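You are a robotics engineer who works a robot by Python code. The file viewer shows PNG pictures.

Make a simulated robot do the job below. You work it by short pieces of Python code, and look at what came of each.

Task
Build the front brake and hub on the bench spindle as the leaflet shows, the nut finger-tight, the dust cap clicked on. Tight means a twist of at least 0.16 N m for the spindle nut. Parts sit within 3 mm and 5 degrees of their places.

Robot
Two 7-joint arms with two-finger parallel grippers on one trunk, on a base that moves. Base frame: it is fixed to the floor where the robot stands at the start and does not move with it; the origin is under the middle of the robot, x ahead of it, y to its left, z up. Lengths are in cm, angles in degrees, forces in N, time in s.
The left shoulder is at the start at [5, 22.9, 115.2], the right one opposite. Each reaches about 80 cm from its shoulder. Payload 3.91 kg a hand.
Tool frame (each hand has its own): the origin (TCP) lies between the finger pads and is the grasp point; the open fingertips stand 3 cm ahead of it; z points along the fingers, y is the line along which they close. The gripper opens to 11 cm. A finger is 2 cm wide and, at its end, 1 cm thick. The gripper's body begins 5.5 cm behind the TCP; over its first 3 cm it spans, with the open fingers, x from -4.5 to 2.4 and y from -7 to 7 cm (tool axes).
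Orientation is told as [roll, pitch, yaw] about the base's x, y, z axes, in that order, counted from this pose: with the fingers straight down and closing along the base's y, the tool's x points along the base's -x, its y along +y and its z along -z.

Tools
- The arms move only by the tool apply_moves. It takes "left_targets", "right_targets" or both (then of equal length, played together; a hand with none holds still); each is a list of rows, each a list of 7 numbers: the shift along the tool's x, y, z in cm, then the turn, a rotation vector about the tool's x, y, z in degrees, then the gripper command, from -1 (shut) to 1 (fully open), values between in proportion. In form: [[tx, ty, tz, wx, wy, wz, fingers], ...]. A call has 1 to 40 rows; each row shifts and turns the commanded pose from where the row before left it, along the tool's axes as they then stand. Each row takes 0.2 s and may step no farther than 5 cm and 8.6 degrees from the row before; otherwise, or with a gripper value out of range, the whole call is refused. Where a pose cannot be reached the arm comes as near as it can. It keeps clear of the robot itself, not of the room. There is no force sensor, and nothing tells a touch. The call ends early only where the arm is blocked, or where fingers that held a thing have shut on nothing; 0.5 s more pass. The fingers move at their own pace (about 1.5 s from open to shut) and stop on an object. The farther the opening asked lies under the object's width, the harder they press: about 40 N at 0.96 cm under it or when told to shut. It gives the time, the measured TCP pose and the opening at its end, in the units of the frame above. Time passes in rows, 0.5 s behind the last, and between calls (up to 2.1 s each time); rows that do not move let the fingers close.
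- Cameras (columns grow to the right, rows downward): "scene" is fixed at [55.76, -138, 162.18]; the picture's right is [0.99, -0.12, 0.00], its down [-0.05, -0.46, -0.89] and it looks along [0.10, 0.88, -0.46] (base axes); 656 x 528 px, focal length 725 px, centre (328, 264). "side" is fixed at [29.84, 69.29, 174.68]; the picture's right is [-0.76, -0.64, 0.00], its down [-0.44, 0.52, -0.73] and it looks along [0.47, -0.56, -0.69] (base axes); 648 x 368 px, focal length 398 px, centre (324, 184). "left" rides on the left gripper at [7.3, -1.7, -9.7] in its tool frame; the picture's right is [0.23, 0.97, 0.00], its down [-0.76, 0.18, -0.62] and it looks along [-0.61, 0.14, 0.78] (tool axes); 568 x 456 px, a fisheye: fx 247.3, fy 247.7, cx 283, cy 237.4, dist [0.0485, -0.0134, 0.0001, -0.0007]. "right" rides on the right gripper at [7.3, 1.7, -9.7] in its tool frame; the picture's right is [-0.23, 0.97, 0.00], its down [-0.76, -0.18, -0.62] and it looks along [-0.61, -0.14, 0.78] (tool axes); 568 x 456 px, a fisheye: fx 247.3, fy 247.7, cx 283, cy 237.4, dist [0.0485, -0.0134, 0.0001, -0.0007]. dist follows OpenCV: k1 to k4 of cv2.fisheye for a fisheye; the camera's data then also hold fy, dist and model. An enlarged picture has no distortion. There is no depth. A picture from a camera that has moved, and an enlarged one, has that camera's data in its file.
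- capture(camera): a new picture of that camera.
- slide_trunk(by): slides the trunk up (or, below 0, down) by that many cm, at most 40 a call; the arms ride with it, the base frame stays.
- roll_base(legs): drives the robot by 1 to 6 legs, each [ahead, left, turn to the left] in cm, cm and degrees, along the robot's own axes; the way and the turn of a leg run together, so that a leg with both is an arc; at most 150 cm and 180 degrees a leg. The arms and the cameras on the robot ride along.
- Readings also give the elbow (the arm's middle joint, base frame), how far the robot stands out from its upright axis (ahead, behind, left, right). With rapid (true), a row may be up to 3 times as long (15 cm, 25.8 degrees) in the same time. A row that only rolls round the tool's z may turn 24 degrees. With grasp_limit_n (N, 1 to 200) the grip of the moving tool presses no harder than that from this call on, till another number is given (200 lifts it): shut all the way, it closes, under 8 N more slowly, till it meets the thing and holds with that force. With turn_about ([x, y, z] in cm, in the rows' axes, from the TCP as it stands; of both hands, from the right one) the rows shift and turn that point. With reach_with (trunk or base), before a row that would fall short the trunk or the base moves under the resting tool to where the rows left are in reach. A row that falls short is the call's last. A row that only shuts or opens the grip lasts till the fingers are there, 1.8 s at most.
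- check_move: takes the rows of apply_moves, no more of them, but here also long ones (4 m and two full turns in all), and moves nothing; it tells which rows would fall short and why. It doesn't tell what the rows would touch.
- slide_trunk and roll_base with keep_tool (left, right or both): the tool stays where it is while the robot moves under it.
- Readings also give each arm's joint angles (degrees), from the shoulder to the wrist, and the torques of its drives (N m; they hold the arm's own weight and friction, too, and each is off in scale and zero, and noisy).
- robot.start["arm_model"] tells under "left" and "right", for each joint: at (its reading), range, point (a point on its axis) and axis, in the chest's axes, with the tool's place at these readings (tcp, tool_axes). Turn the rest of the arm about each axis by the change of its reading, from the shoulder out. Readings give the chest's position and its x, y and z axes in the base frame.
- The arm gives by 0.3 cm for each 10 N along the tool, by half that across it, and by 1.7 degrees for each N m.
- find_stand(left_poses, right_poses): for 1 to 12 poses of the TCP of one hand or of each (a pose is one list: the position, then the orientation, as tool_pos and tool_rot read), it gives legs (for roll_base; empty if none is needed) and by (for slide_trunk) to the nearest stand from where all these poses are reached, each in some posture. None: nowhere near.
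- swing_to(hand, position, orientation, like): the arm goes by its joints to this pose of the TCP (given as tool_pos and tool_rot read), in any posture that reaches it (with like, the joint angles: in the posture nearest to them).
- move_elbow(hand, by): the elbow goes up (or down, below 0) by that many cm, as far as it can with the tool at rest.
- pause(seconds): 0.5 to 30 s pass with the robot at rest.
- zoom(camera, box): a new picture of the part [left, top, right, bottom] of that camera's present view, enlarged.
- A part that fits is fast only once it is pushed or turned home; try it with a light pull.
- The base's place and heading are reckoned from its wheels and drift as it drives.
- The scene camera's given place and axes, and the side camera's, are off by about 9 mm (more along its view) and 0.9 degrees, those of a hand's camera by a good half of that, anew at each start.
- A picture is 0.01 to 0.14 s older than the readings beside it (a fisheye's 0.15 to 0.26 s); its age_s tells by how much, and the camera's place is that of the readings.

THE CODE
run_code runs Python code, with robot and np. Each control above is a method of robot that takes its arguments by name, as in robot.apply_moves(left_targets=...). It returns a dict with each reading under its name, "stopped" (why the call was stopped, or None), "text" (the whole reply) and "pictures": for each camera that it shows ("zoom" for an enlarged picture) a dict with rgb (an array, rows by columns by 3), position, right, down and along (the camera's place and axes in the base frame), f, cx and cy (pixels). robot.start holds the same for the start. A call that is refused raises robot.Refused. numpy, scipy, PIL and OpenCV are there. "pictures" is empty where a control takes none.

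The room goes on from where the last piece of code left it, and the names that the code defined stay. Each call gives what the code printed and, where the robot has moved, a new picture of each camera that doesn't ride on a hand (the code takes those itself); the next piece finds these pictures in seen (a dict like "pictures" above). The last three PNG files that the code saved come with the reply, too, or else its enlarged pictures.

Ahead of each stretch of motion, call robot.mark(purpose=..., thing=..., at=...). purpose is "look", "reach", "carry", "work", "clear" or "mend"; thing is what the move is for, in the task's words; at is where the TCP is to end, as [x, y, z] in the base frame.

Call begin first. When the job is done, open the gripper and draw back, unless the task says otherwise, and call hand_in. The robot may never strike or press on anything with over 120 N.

Request:
begin()

```text
The code runs in /workdir/runs/start0.
time: 0.0
left_tool_pos: [35.27, 0.64, 123.99]
left_tool_rot: [0.0, 0.0, 0.1]
left_grip_width: 11.01
left_joint angles: [118.1, 12.3, -71.1, 87.8, -61.0, 113.4, -93.6]
left_joint torques: [12.8, 0.4, 4.84, -1.43, 0.04, 0.15, -0.01]
left_elbow: [31.95, 27.63, 130.31]
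right_tool_pos: [35.28, -32.57, 126.61]
right_tool_rot: [-0.1, 0.0, 0.0]
right_grip_width: 11.02
right_joint angles: [-10.2, 130.2, 40.2, 95.5, -46.0, 106.7, -149.4]
right_joint torques: [6.38, 5.7, 4.16, -3.15, -0.01, 0.1, -0.04]
right_elbow: [10.41, -45.69, 135.6]
trunk travel left (down, up): [-37.2, 13.1]
robot x, y, heading: [-0.05, 0.1, -0.2]
stands out: [40.0, 29.5, 34.1, 53.1]
chest position: [-0.01, 0.02, 115.16]
chest axes: [[1.0, 0.0, 0.0], [0.0, 1.0, 0.0], [0.0, 0.0, 1.0]]
at 0 s; pictures: scene, side
```

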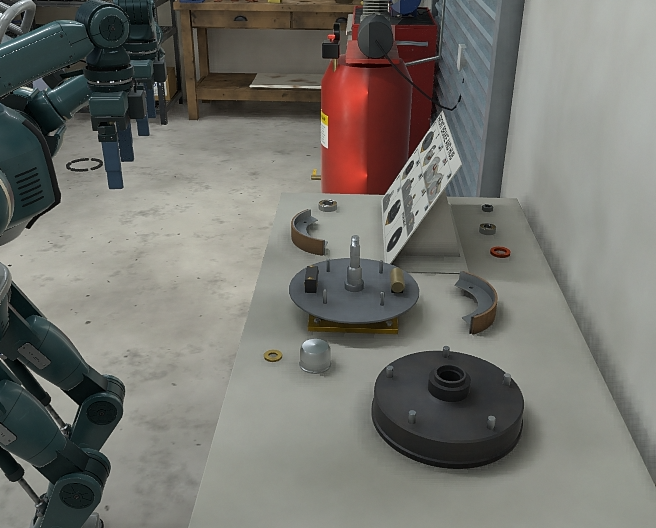

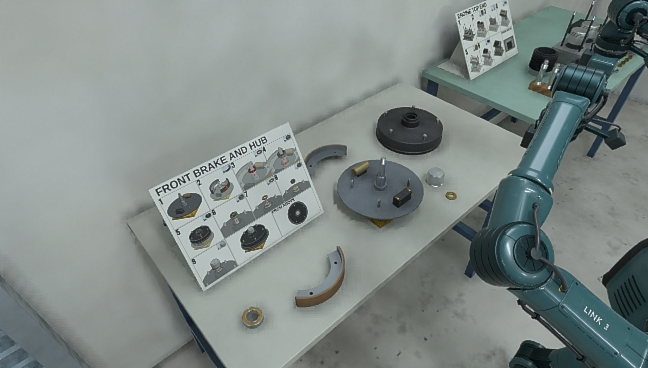

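```python
print(robot.start.keys())
print(robot.start['arm_model'])
r=robot.zoom(camera='side',box=[140,115,330,300])
print({k:v for k,v in r['pictures']['zoom'].items() if k!='rgb'}, r['pictures']['zoom']['rgb'].shape)
print(r['text'])
```

```text
dict_keys(['stopped', 'text', 'time', 'left_tool_pos', 'left_tool_rot', 'left_grip_width', 'left_joint angles', 'left_joint torques', 'left_elbow', 'right_tool_pos', 'right_tool_rot', 'right_grip_width', 'right_joint angles', 'right_joint torques', 'right_elbow', 'trunk travel left (down, up)', 'robot x, y, heading', 'stands out', 'chest position', 'chest axes', 'pictures', 'arm_model'])
{'left': {'at': [118.12, 12.31, -71.1, 87.76, -60.96, 113.45, -93.64], 'range': [[-66.0, 170.0], [-23.0, 147.0], [-147.0, 147.0], [2.0, 144.0], [-164.0, 164.0], [-115.0, 115.0], [-172.0, 172.0]], 'point': [[5.0, 16.46, 0.0], [5.0, 22.9, 0.0], [13.01, 24.88, 4.28], [31.76, 27.66, 15.04], [34.05, 19.37, 19.75], [35.25, 0.7, 27.88], [35.25, 0.7, 22.38]], 'axis': [[0.0, -1.0, 0.0], [-0.4713, 0.0, 0.882], [-0.8617, -0.2132, -0.4605], [0.5068, -0.3164, -0.8019], [-0.0589, 0.9153, -0.3984], [0.9979, 0.0642, 0.0], [-0.0001, 0.0005, 1.0]], 'slides': [False, False, False, False, False, False, False], 'tcp': [35.25, 0.69, 8.88], 'tool_axes': [[-1.0, -0.0007, -0.0001], [-0.0007, 1.0, -0.0005], [0.0001, -0.0005, -1.0]]}, 'right': {'at': [-10.21, 130.21, 40.18, 95.49, -45.96, 106.67, -149.38], 'range': [[-66.0, 170.0], [-23.0, 147.0], [-147.0, 147.0], [2.0, 144.0], [-164.0, 164.0], [-115.0, 115.0], [-172.0, 172.0]], 'point': [[5.0, -16.46, 0.0], [5.0, -22.9, 0.0], [6.06, -30.0, 5.91], [10.23, -45.74, 20.39], [18.53, -42.5, 24.48], [35.35, -32.55, 30.34], [35.35, -32.55, 24.84]], 'axis': [[0.0, -1.0, 0.0], [-0.9842, 0.0, 0.1773], [0.1145, -0.7637, 0.6353],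 [-0.5316, 0.4932, 0.6886], [0.8244, 0.4877, 0.2871], [-0.5092, 0.8607, 0.0], [0.0003, 0.0002, -1.0]], 'slides': [False, False, False, False, False, False, False], 'tcp': [35.35, -32.55, 11.34], 'tool_axes': [[-1.0, 0.0002, -0.0003], [0.0002, 1.0, 0.0002], [0.0003, 0.0002, -1.0]]}}
{'position': array([ 29.84,  69.29, 174.68]), 'right': array([-0.7647, -0.6444,  0.    ]), 'down': array([-0.4421,  0.5246, -0.7276]), 'along': array([ 0.4689, -0.5564, -0.686 ]), 'f': 790.7, 'cx': 501.0, 'cy': 137.3, 'age_s': 0.118} (368, 648, 3)
1.99 times; it has an f, cx and cy of its own
at 0 s; pictures: 002_zoom.png
```

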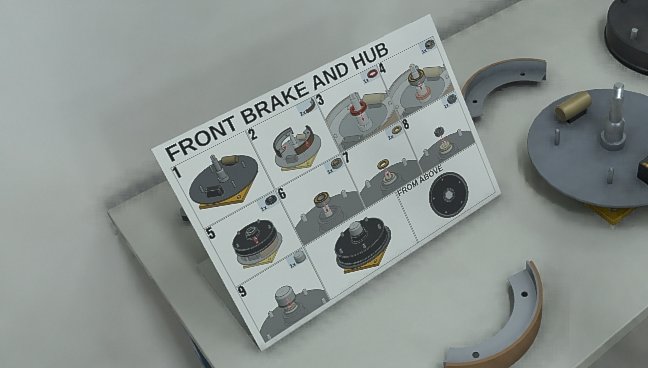

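```python
import cv2
from PIL import Image
def save(name,rgb): Image.fromarray(np.asarray(rgb).astype(np.uint8)).save(name)
def Z(cam,box): return robot.zoom(camera=cam,box=box)['pictures']['zoom']
def ray(p,u,v):
    if p.get('dist') is not None and np.any(np.array(p['dist'])!=0):
        K=np.array([[p['f'],0,p['cx']],[0,p.get('fy',p['f']),p['cy']],[0,0,1.]])
        x,y=cv2.fisheye.undistortPoints(np.array([[[u,v]]],float),K,np.array(p['dist'],float))[0,0]
    else:
        x=(u-p['cx'])/p['f']; y=(v-p['cy'])/p['f']
    d=x*np.array(p['right'])+y*np.array(p['down'])+np.array(p['along'])
    return np.array(p['position'],float),d/np.linalg.norm(d)
def proj(p,X):
    X=np.atleast_2d(np.array(X,float))-np.array(p['position'])
    c=np.stack([X@np.array(p['right']),X@np.array(p['down']),X@np.array(p['along'])],-1)
    if p.get('dist') is not None and np.any(np.array(p['dist'])!=0):
        r=np.hypot(c[:,0],c[:,1]); th=np.arctan2(r,c[:,2]); k=p['dist']
        td=th*(1+k[0]*th**2+k[1]*th**4+k[2]*th**6+k[3]*th**8)
        s=td/np.maximum(r,1e-9)
        return np.stack([p['cx']+p['f']*s*c[:,0],p['cy']+p.get('fy',p['f'])*s*c[:,1]],-1)
    return np.stack([p['cx']+p['f']*c[:,0]/c[:,2],p['cy']+p['f']*c[:,1]/c[:,2]],-1)
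def onz(p,u,v,z):
    o,d=ray(p,u,v); return o+d*(z-o[2])/d[2]
def tri(obs):
    A=np.zeros((3,3));b=np.zeros(3);rs=[]
    for p,u,v in obs:
        o,d=ray(p,u,v);M=np.eye(3)-np.outer(d,d);A+=M;b+=M@o;rs.append((o,M))
    X=np.linalg.solve(A,b)
    return X,[np.linalg.norm(M@(X-o)) for o,M in rs]
P0=robot.start['pictures']
def mosaic(cam,box,s=6):
    # high-res picture of the box out of zooms
    base=P0[cam] if cam in P0 else None
    H,W=base['rgb'].shape[:2]
    l,t,r_,b=box
    ow,oh=int((r_-l)*s),int((b-t)*s)
    out=np.zeros((oh,ow,3),np.uint8)
    f=base['f']*s; cx=(base['cx']-l)*s; cy=(base['cy']-t)*s
    w,h=W/s,H/s
    xs=np.arange(l,r_,w*0.9); ys=np.arange(t,b,h*0.9)
    for y in ys:
        for x in xs:
            x0=min(x,W-w); y0=min(y,H-h)
            z=Z(cam,[float(x0),float(y0),float(x0+w),float(y0+h)])
            k=f/z['f']
            M=np.array([[k,0,cx-k*z['cx']],[0,k,cy-k*z['cy']]])
            im=cv2.warpAffine(z['rgb'],M,(ow,oh),flags=cv2.INTER_CUBIC)
            m=cv2.warpAffine(np.ones(z['rgb'].shape[:2],np.uint8)*255,M,(ow,oh))
            m=cv2.erode(m,np.ones((5,5),np.uint8))>250
            out[m]=im[m]
    p=dict(z); p.update(rgb=out,f=f,cx=cx,cy=cy)
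    return p
m=mosaic('side',[140,115,330,300])
pts=np.float32([[152,150],[430,15],[500,194],[262,351]])
z=r['pictures']['zoom']
pts=(pts-[z['cx'],z['cy']])*m['f']/z['f']+[m['cx'],m['cy']]
Hm=cv2.getPerspectiveTransform(np.float32(pts),np.float32([[0,0],[1500,0],[1500,1060],[0,1060]]))
leaf=cv2.warpPerspective(m['rgb'],Hm,(1500,1060),flags=cv2.INTER_CUBIC)
save('leaf.png',leaf)
```

```text
at 0 s; pictures: leaf.png
```

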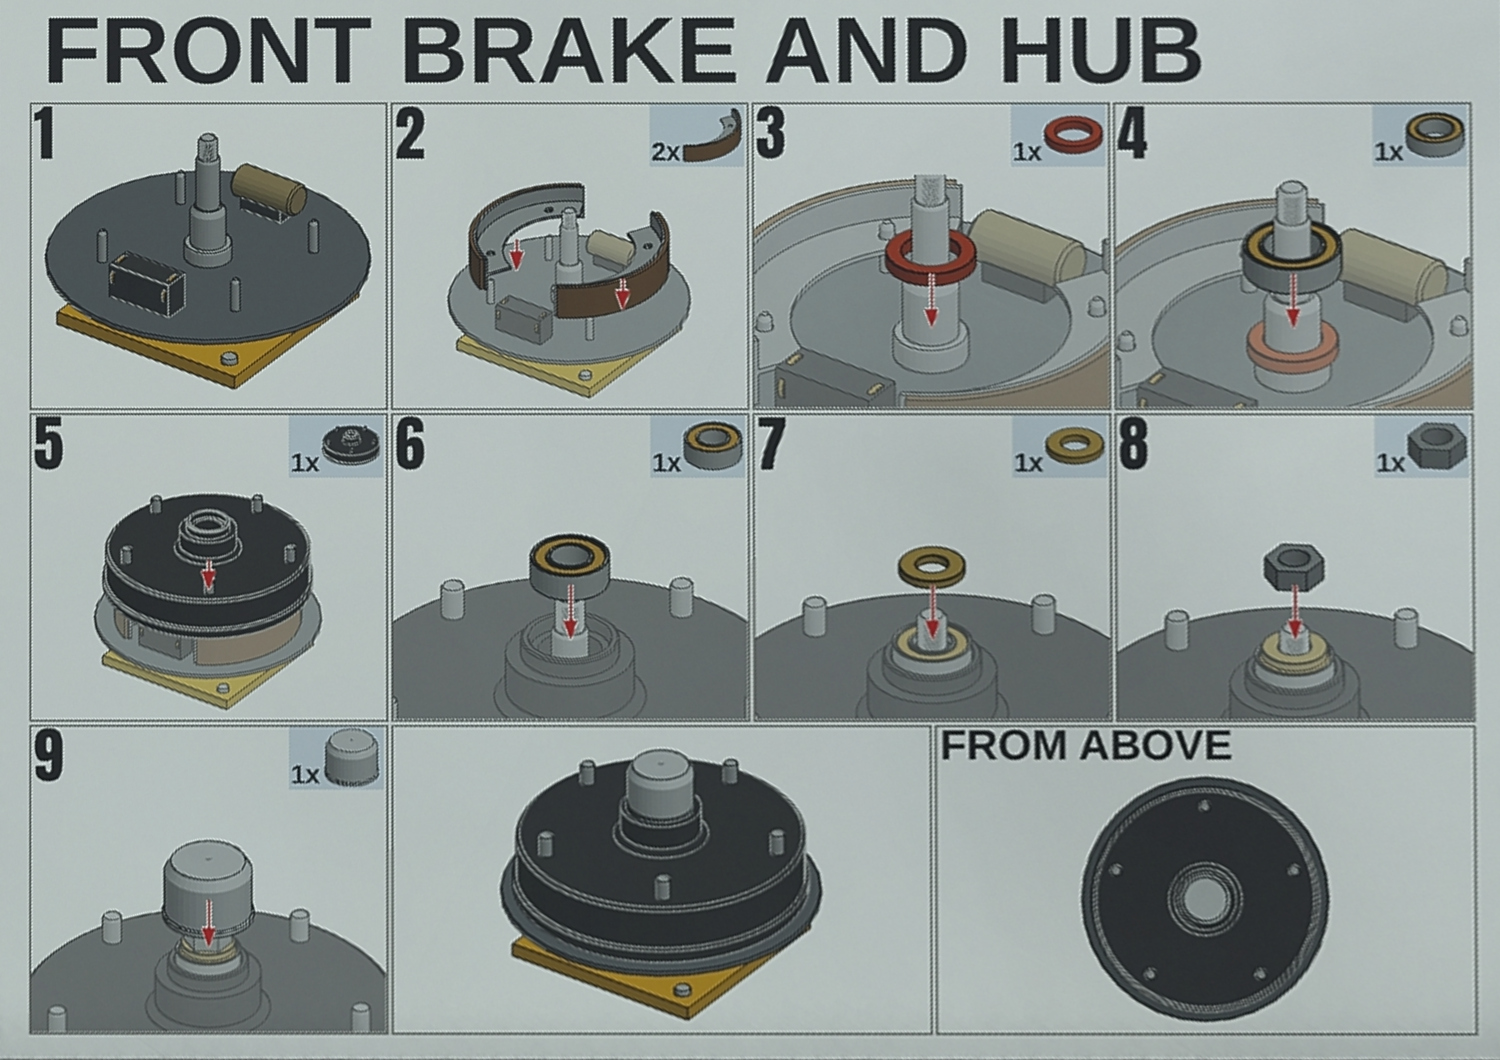

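```python
S1=mosaic('scene',[250,180,530,390],6)
S2=mosaic('scene',[360,330,540,480],6)
D1=mosaic('side',[290,95,470,240],6)
D2=mosaic('side',[225,230,360,340],6)
save('S1.png',S1['rgb']);save('S2.png',S2['rgb']);save('D1.png',D1['rgb'])
```

```text
at 0 s; pictures: S1.png, S2.png, D1.png
```

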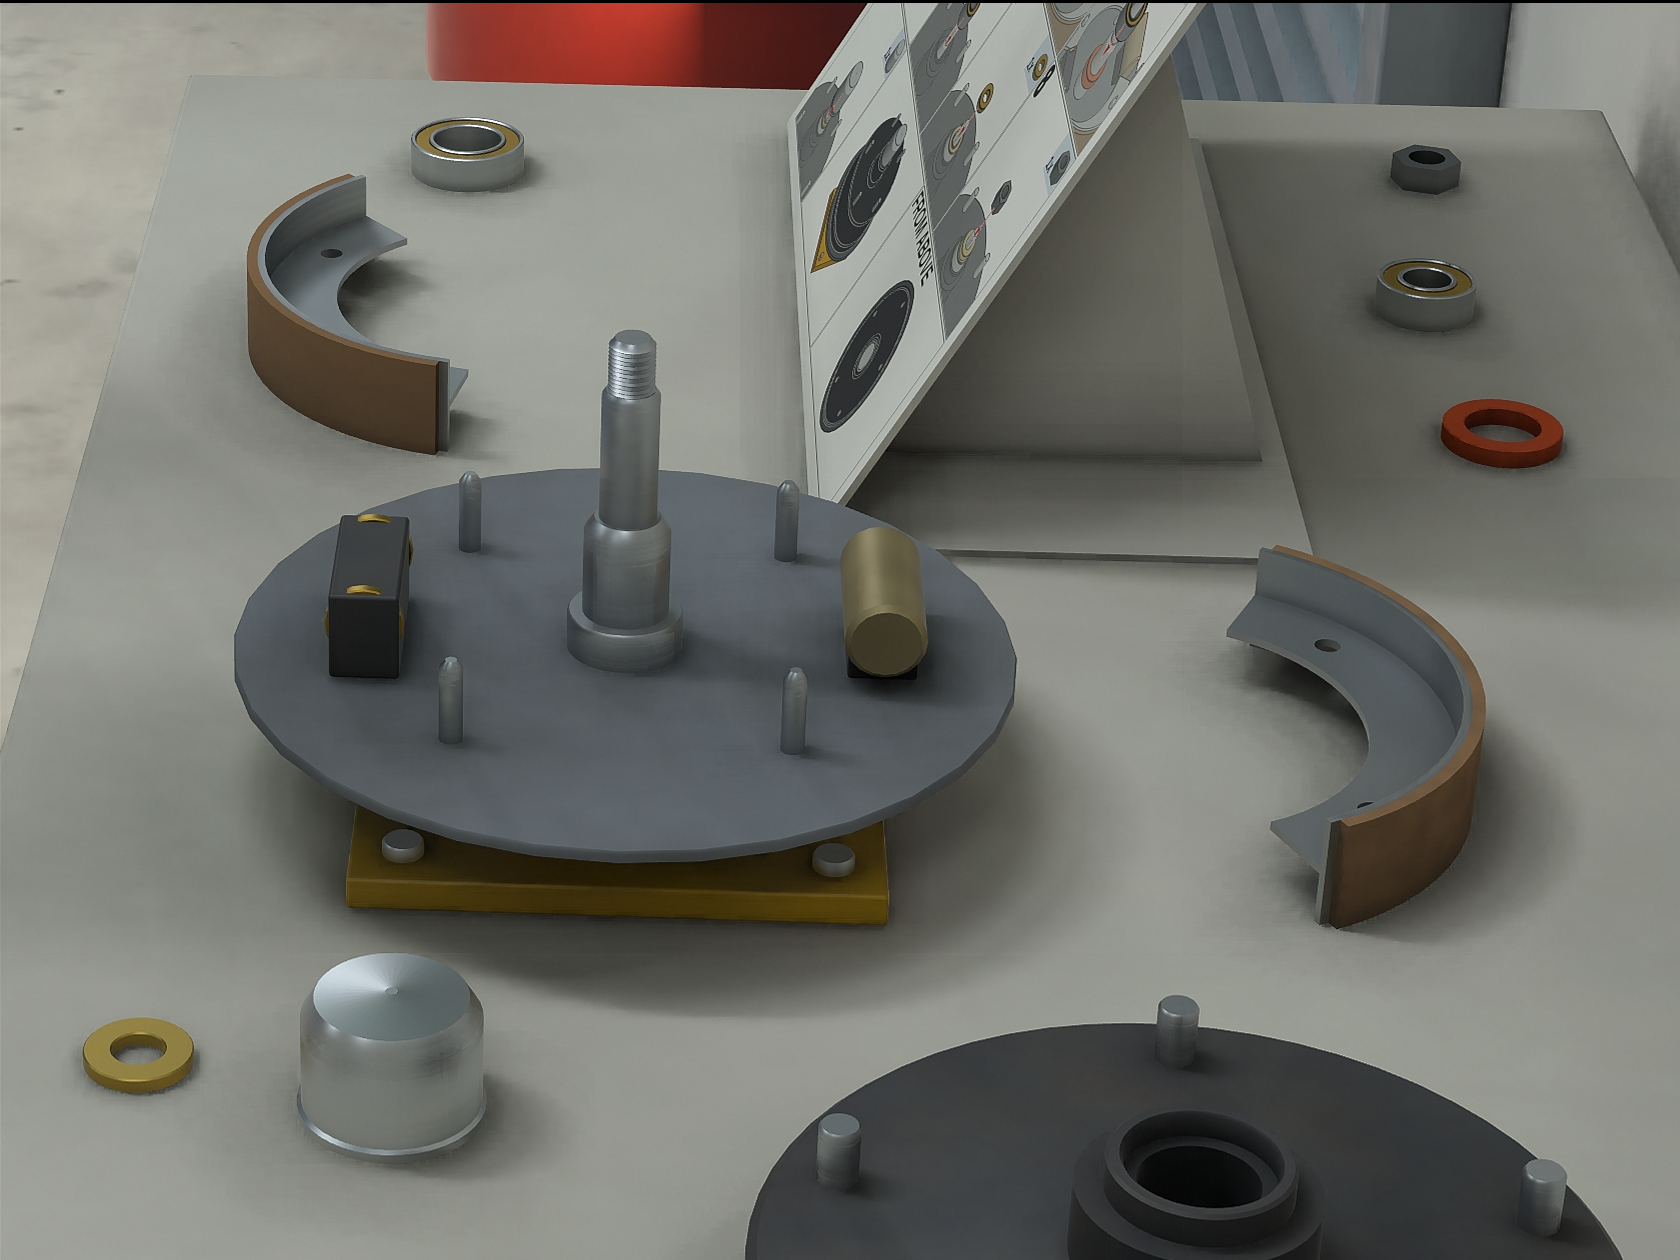

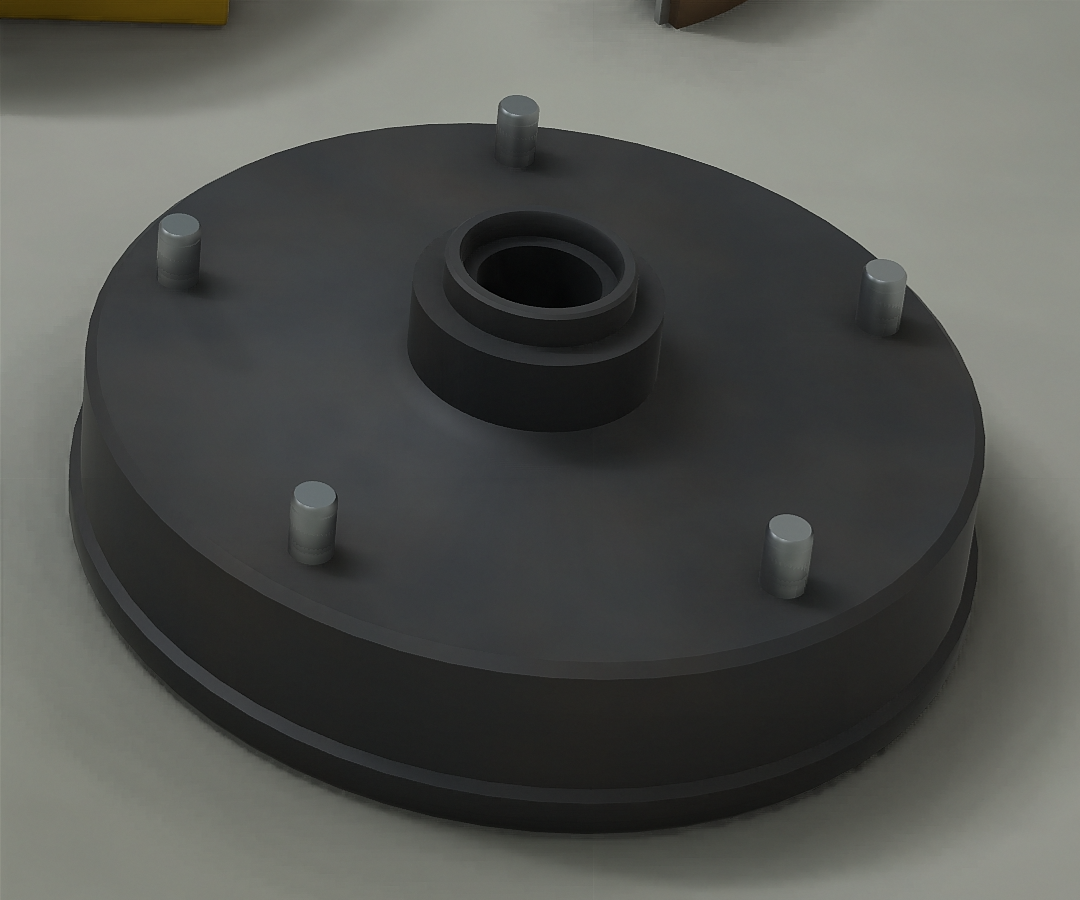

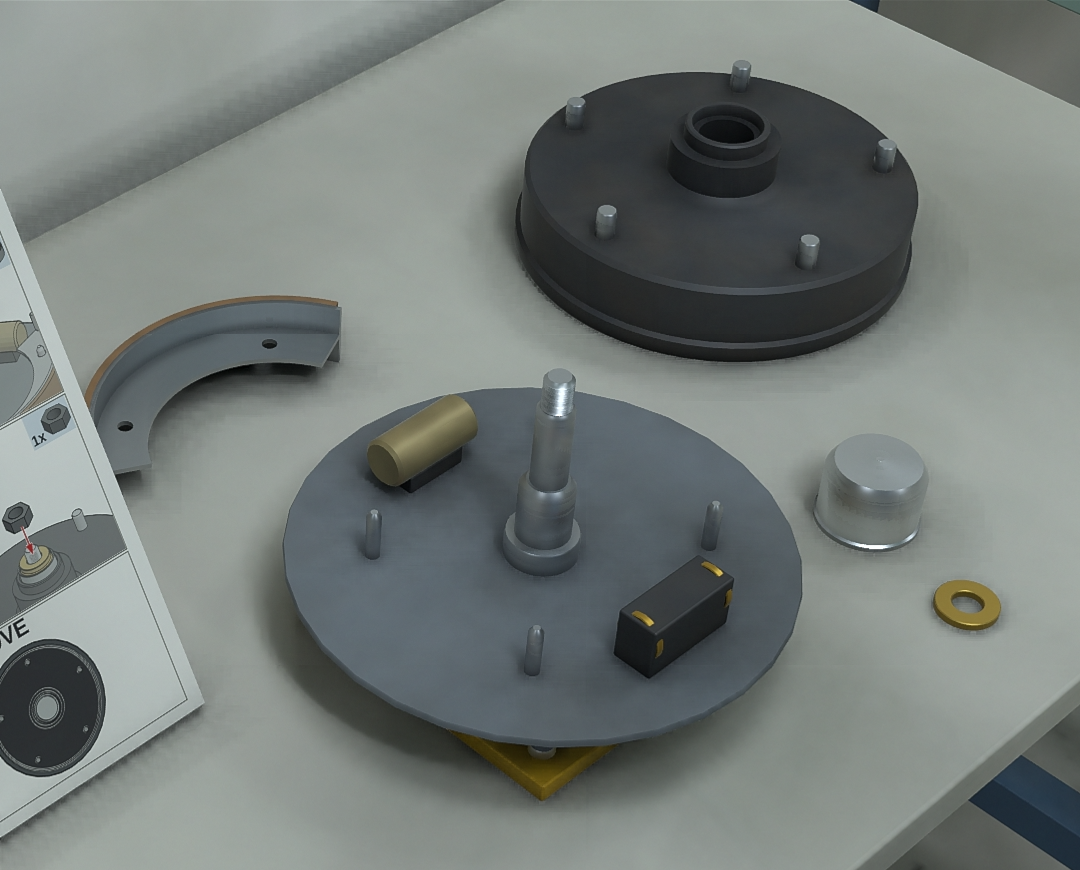

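```python
L0=robot.capture(camera='left')['pictures']['left'];R0=robot.capture(camera='right')['pictures']['right']
print({k:v for k,v in L0.items() if k!='rgb'})
print({k:v for k,v in R0.items() if k!='rgb'})
save('D2.png',D2['rgb'])
save('L0.png',cv2.resize(L0['rgb'],None,fx=2,fy=2));save('R0.png',cv2.resize(R0['rgb'],None,fx=2,fy=2))
cor={'tip':[(S1,632,339),(D1,559,377)],
'pinNL':[(S1,470,474),(D1,535,628)],
'pinFL':[(S1,788,483),(D1,374,512)],
'pinNR':[(S1,451,660),(D1,715,504)],
'cap':[(S1,391,990),(D1,879,462)],
'washer':[(S1,138,1049),(D1,967,601)],
'hub':[(S2,541,264),(D1,727,126)],
's1':[(S2,518,106),(D1,607,212)],
's2':[(S2,179,226),(D1,810,241)],
's3':[(S2,315,495),(D1,887,146)],
's4':[(S2,790,529),(D1,741,66)],
's5':[(S2,885,272),(D1,575,103)],
'shoeBh1':[(S1,1327,646),(D1,125,426)],
}
for k,o in cor.items():
    X,e=tri(o);print(k,X.round(2),np.round(e,2))
```

```text
{'position': array([ 27.98,  -0.97, 133.76]), 'right': array([-0.2285,  0.9736,  0.    ]), 'down': array([0.7618, 0.1787, 0.6227]), 'along': array([ 0.6062,  0.1423, -0.7825]), 'f': 247.3, 'cx': 283.0, 'cy': 237.4, 'fy': 247.7, 'dist': array([ 0.0485, -0.0134,  0.0001, -0.0007]), 'model': 'fisheye', 'age_s': 0.22}
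{'position': array([ 27.99, -30.93, 136.3 ]), 'right': array([0.2268, 0.974 , 0.0019]), 'down': array([ 0.7621, -0.1786,  0.6223]), 'along': array([ 0.6064, -0.1397, -0.7828]), 'f': 247.3, 'cx': 283.0, 'cy': 237.4, 'fy': 247.7, 'dist': array([ 0.0485, -0.0134,  0.0001, -0.0007]), 'model': 'fisheye', 'age_s': 0.222}
tip [ 75.47 -10.7  100.74] [0.96 0.96]
pinNL [70.89 -3.12 92.21] [1.08 1.08]
pinFL [81.97 -4.95 92.04] [1.04 1.04]
pinNR [ 68.75 -16.28  92.33] [1.02 1.02]
cap [ 65.45 -29.02  88.36] [0.99 0.99]
washer [ 57.83 -25.94  84.81] [1.01 1.01]
hub [ 85.75 -46.2   92.63] [0.71 0.71]
s1 [ 87.85 -36.26  90.77] [0.82 0.82]
s2 [ 76.89 -41.11  91.  ] [0.81 0.81]
s3 [ 78.13 -52.88  91.01] [0.75 0.75]
s4 [ 89.86 -55.37  90.8 ] [0.66 0.66]
s5 [ 95.88 -45.09  90.64] [0.71 0.71]
shoeBh1 [101.31  -7.44  85.53] [1. 1.]
at 0 s; pictures: D2.png, L0.png, R0.png
```

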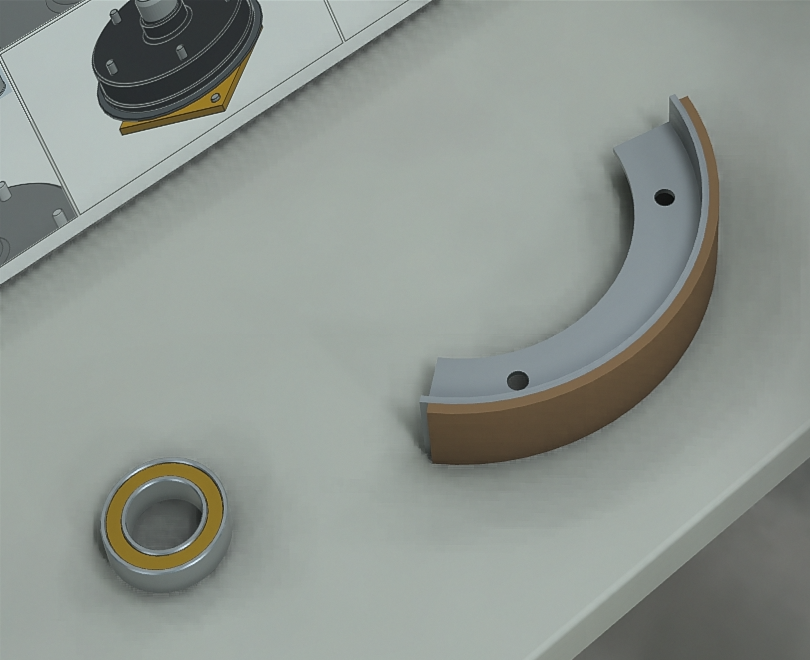

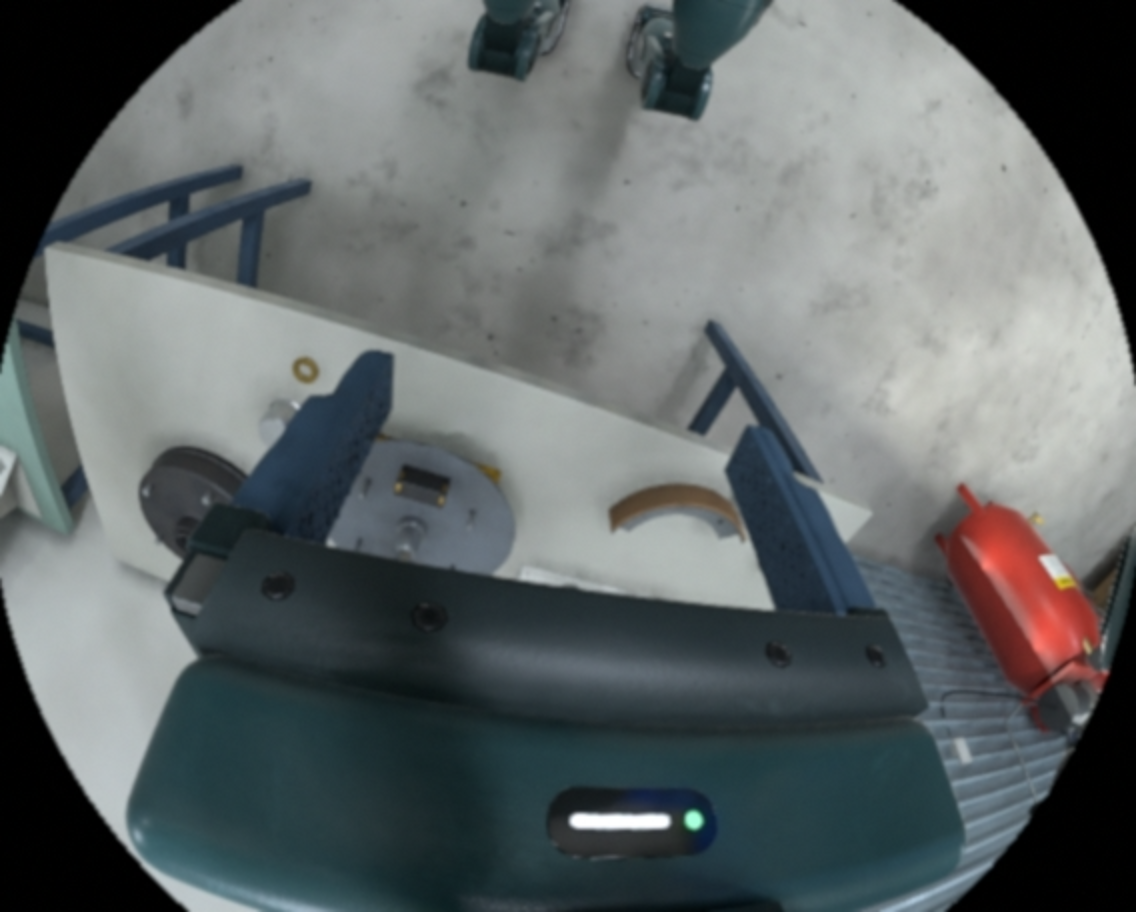

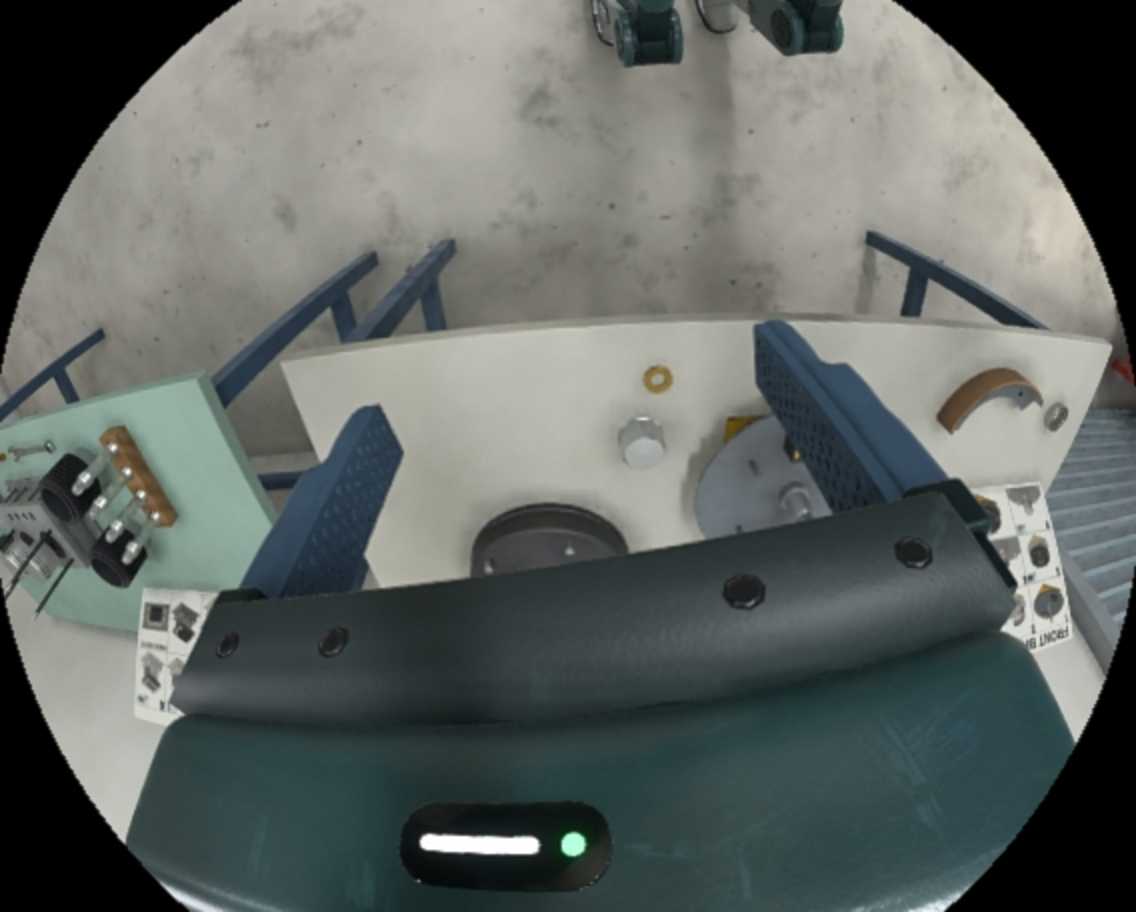

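```python
G1=mosaic('scene',[70,40,180,200],6)
G2=mosaic('side',[540,0,648,160],6)
save('G1.png',G1['rgb']);save('G2.png',G2['rgb'])
G3=mosaic('scene',[0,0,300,528],2)
save('G3.png',G3['rgb'])
```

```text
at 0 s; pictures: G1.png, G2.png, G3.png
```

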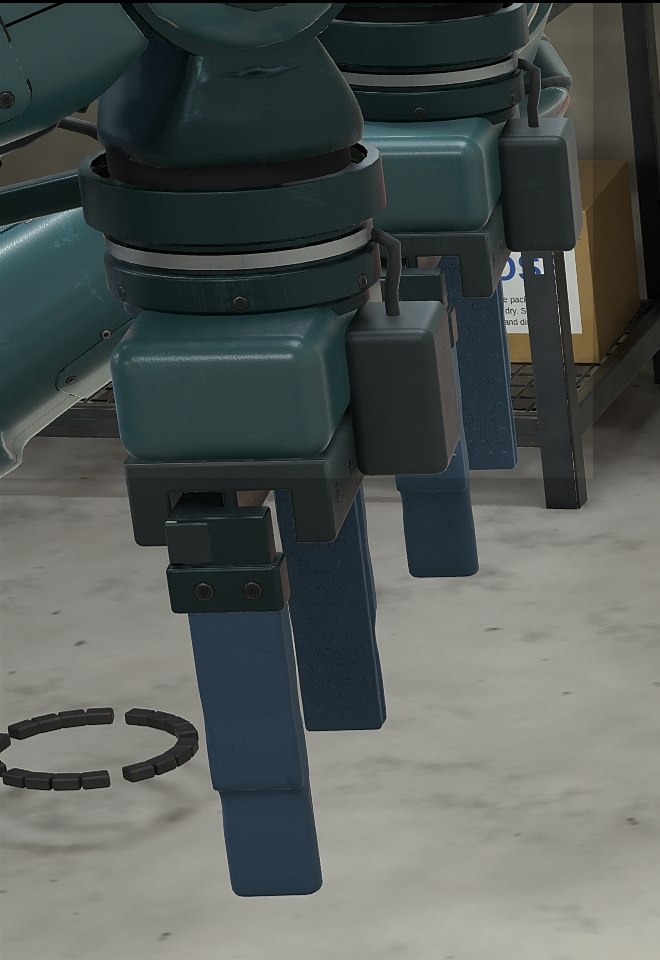

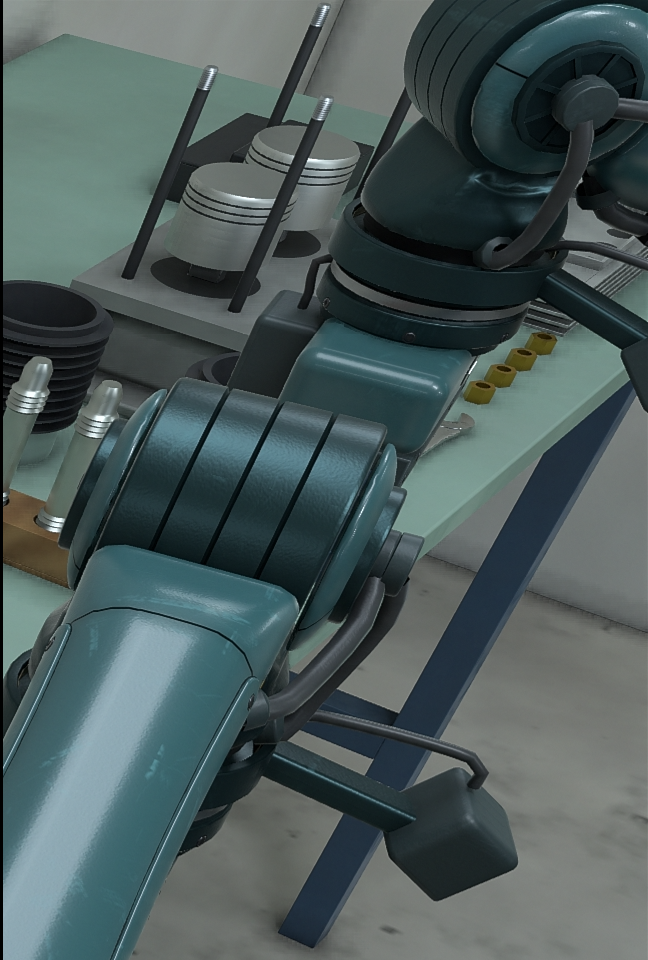

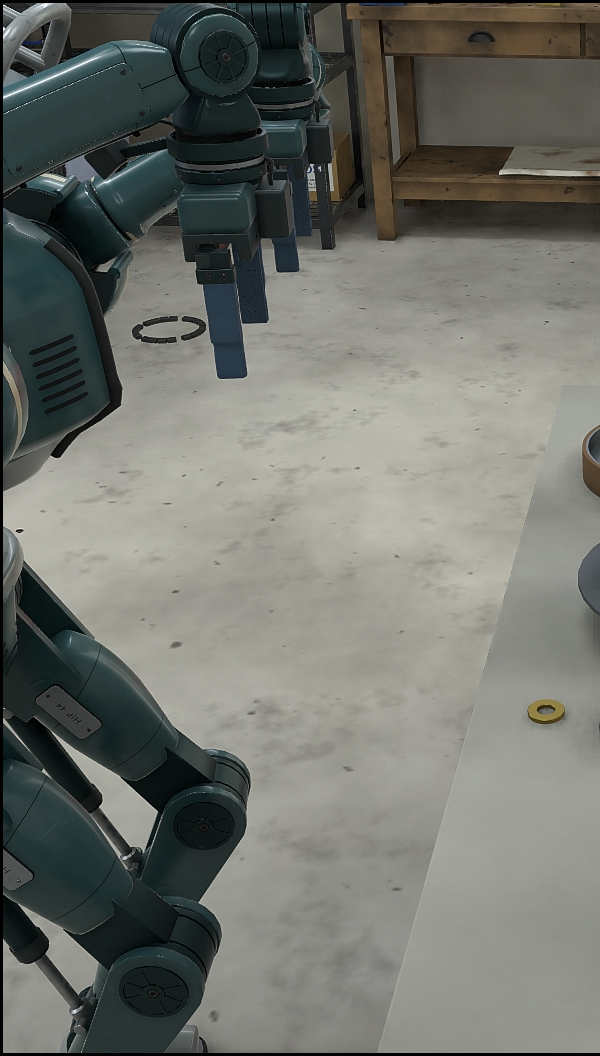

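```python
za=Z('right',[300,170,420,266]);zb=Z('left',[130,170,270,290]);zc=Z('right',[450,160,560,248])
for z in (za,zb,zc): print({k:v for k,v in z.items() if k!='rgb'},z['rgb'].shape)
save('a.png',cv2.resize(za['rgb'],None,fx=2,fy=2,interpolation=cv2.INTER_CUBIC));save('b.png',cv2.resize(zb['rgb'],None,fx=2,fy=2,interpolation=cv2.INTER_CUBIC));save('c.png',cv2.resize(zc['rgb'],None,fx=2,fy=2,interpolation=cv2.INTER_CUBIC))
print(robot.zoom(camera='right',box=[300,170,420,266]).keys())
```

```text
{'position': array([ 27.99, -30.93, 136.3 ]), 'right': array([0.2268, 0.974 , 0.0019]), 'down': array([ 0.7621, -0.1786,  0.6223]), 'along': array([ 0.6064, -0.1397, -0.7828]), 'f': 1023.7, 'cx': -70.6, 'cy': 375.5, 'age_s': 0.222} (568, 568, 3)
{'position': array([ 27.98,  -0.97, 133.76]), 'right': array([-0.2285,  0.9736,  0.    ]), 'down': array([0.7618, 0.1787, 0.6227]), 'along': array([ 0.6062,  0.1423, -0.7825]), 'f': 856.6, 'cx': 612.9, 'cy': 314.4, 'age_s': 0.22} (568, 568, 3)
{'position': array([ 27.99, -30.93, 136.3 ]), 'right': array([0.2268, 0.974 , 0.0019]), 'down': array([ 0.7621, -0.1786,  0.6223]), 'along': array([ 0.6064, -0.1397, -0.7828]), 'f': 256.3, 'cx': 18.1, 'cy': 549.5, 'age_s': 0.222} (568, 568, 3)
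dict_keys(['stopped', 'text', '4.14 times; it has an f, cx and cy of its own', 'pictures'])
at 0 s; pictures: a.png, b.png, c.png
```

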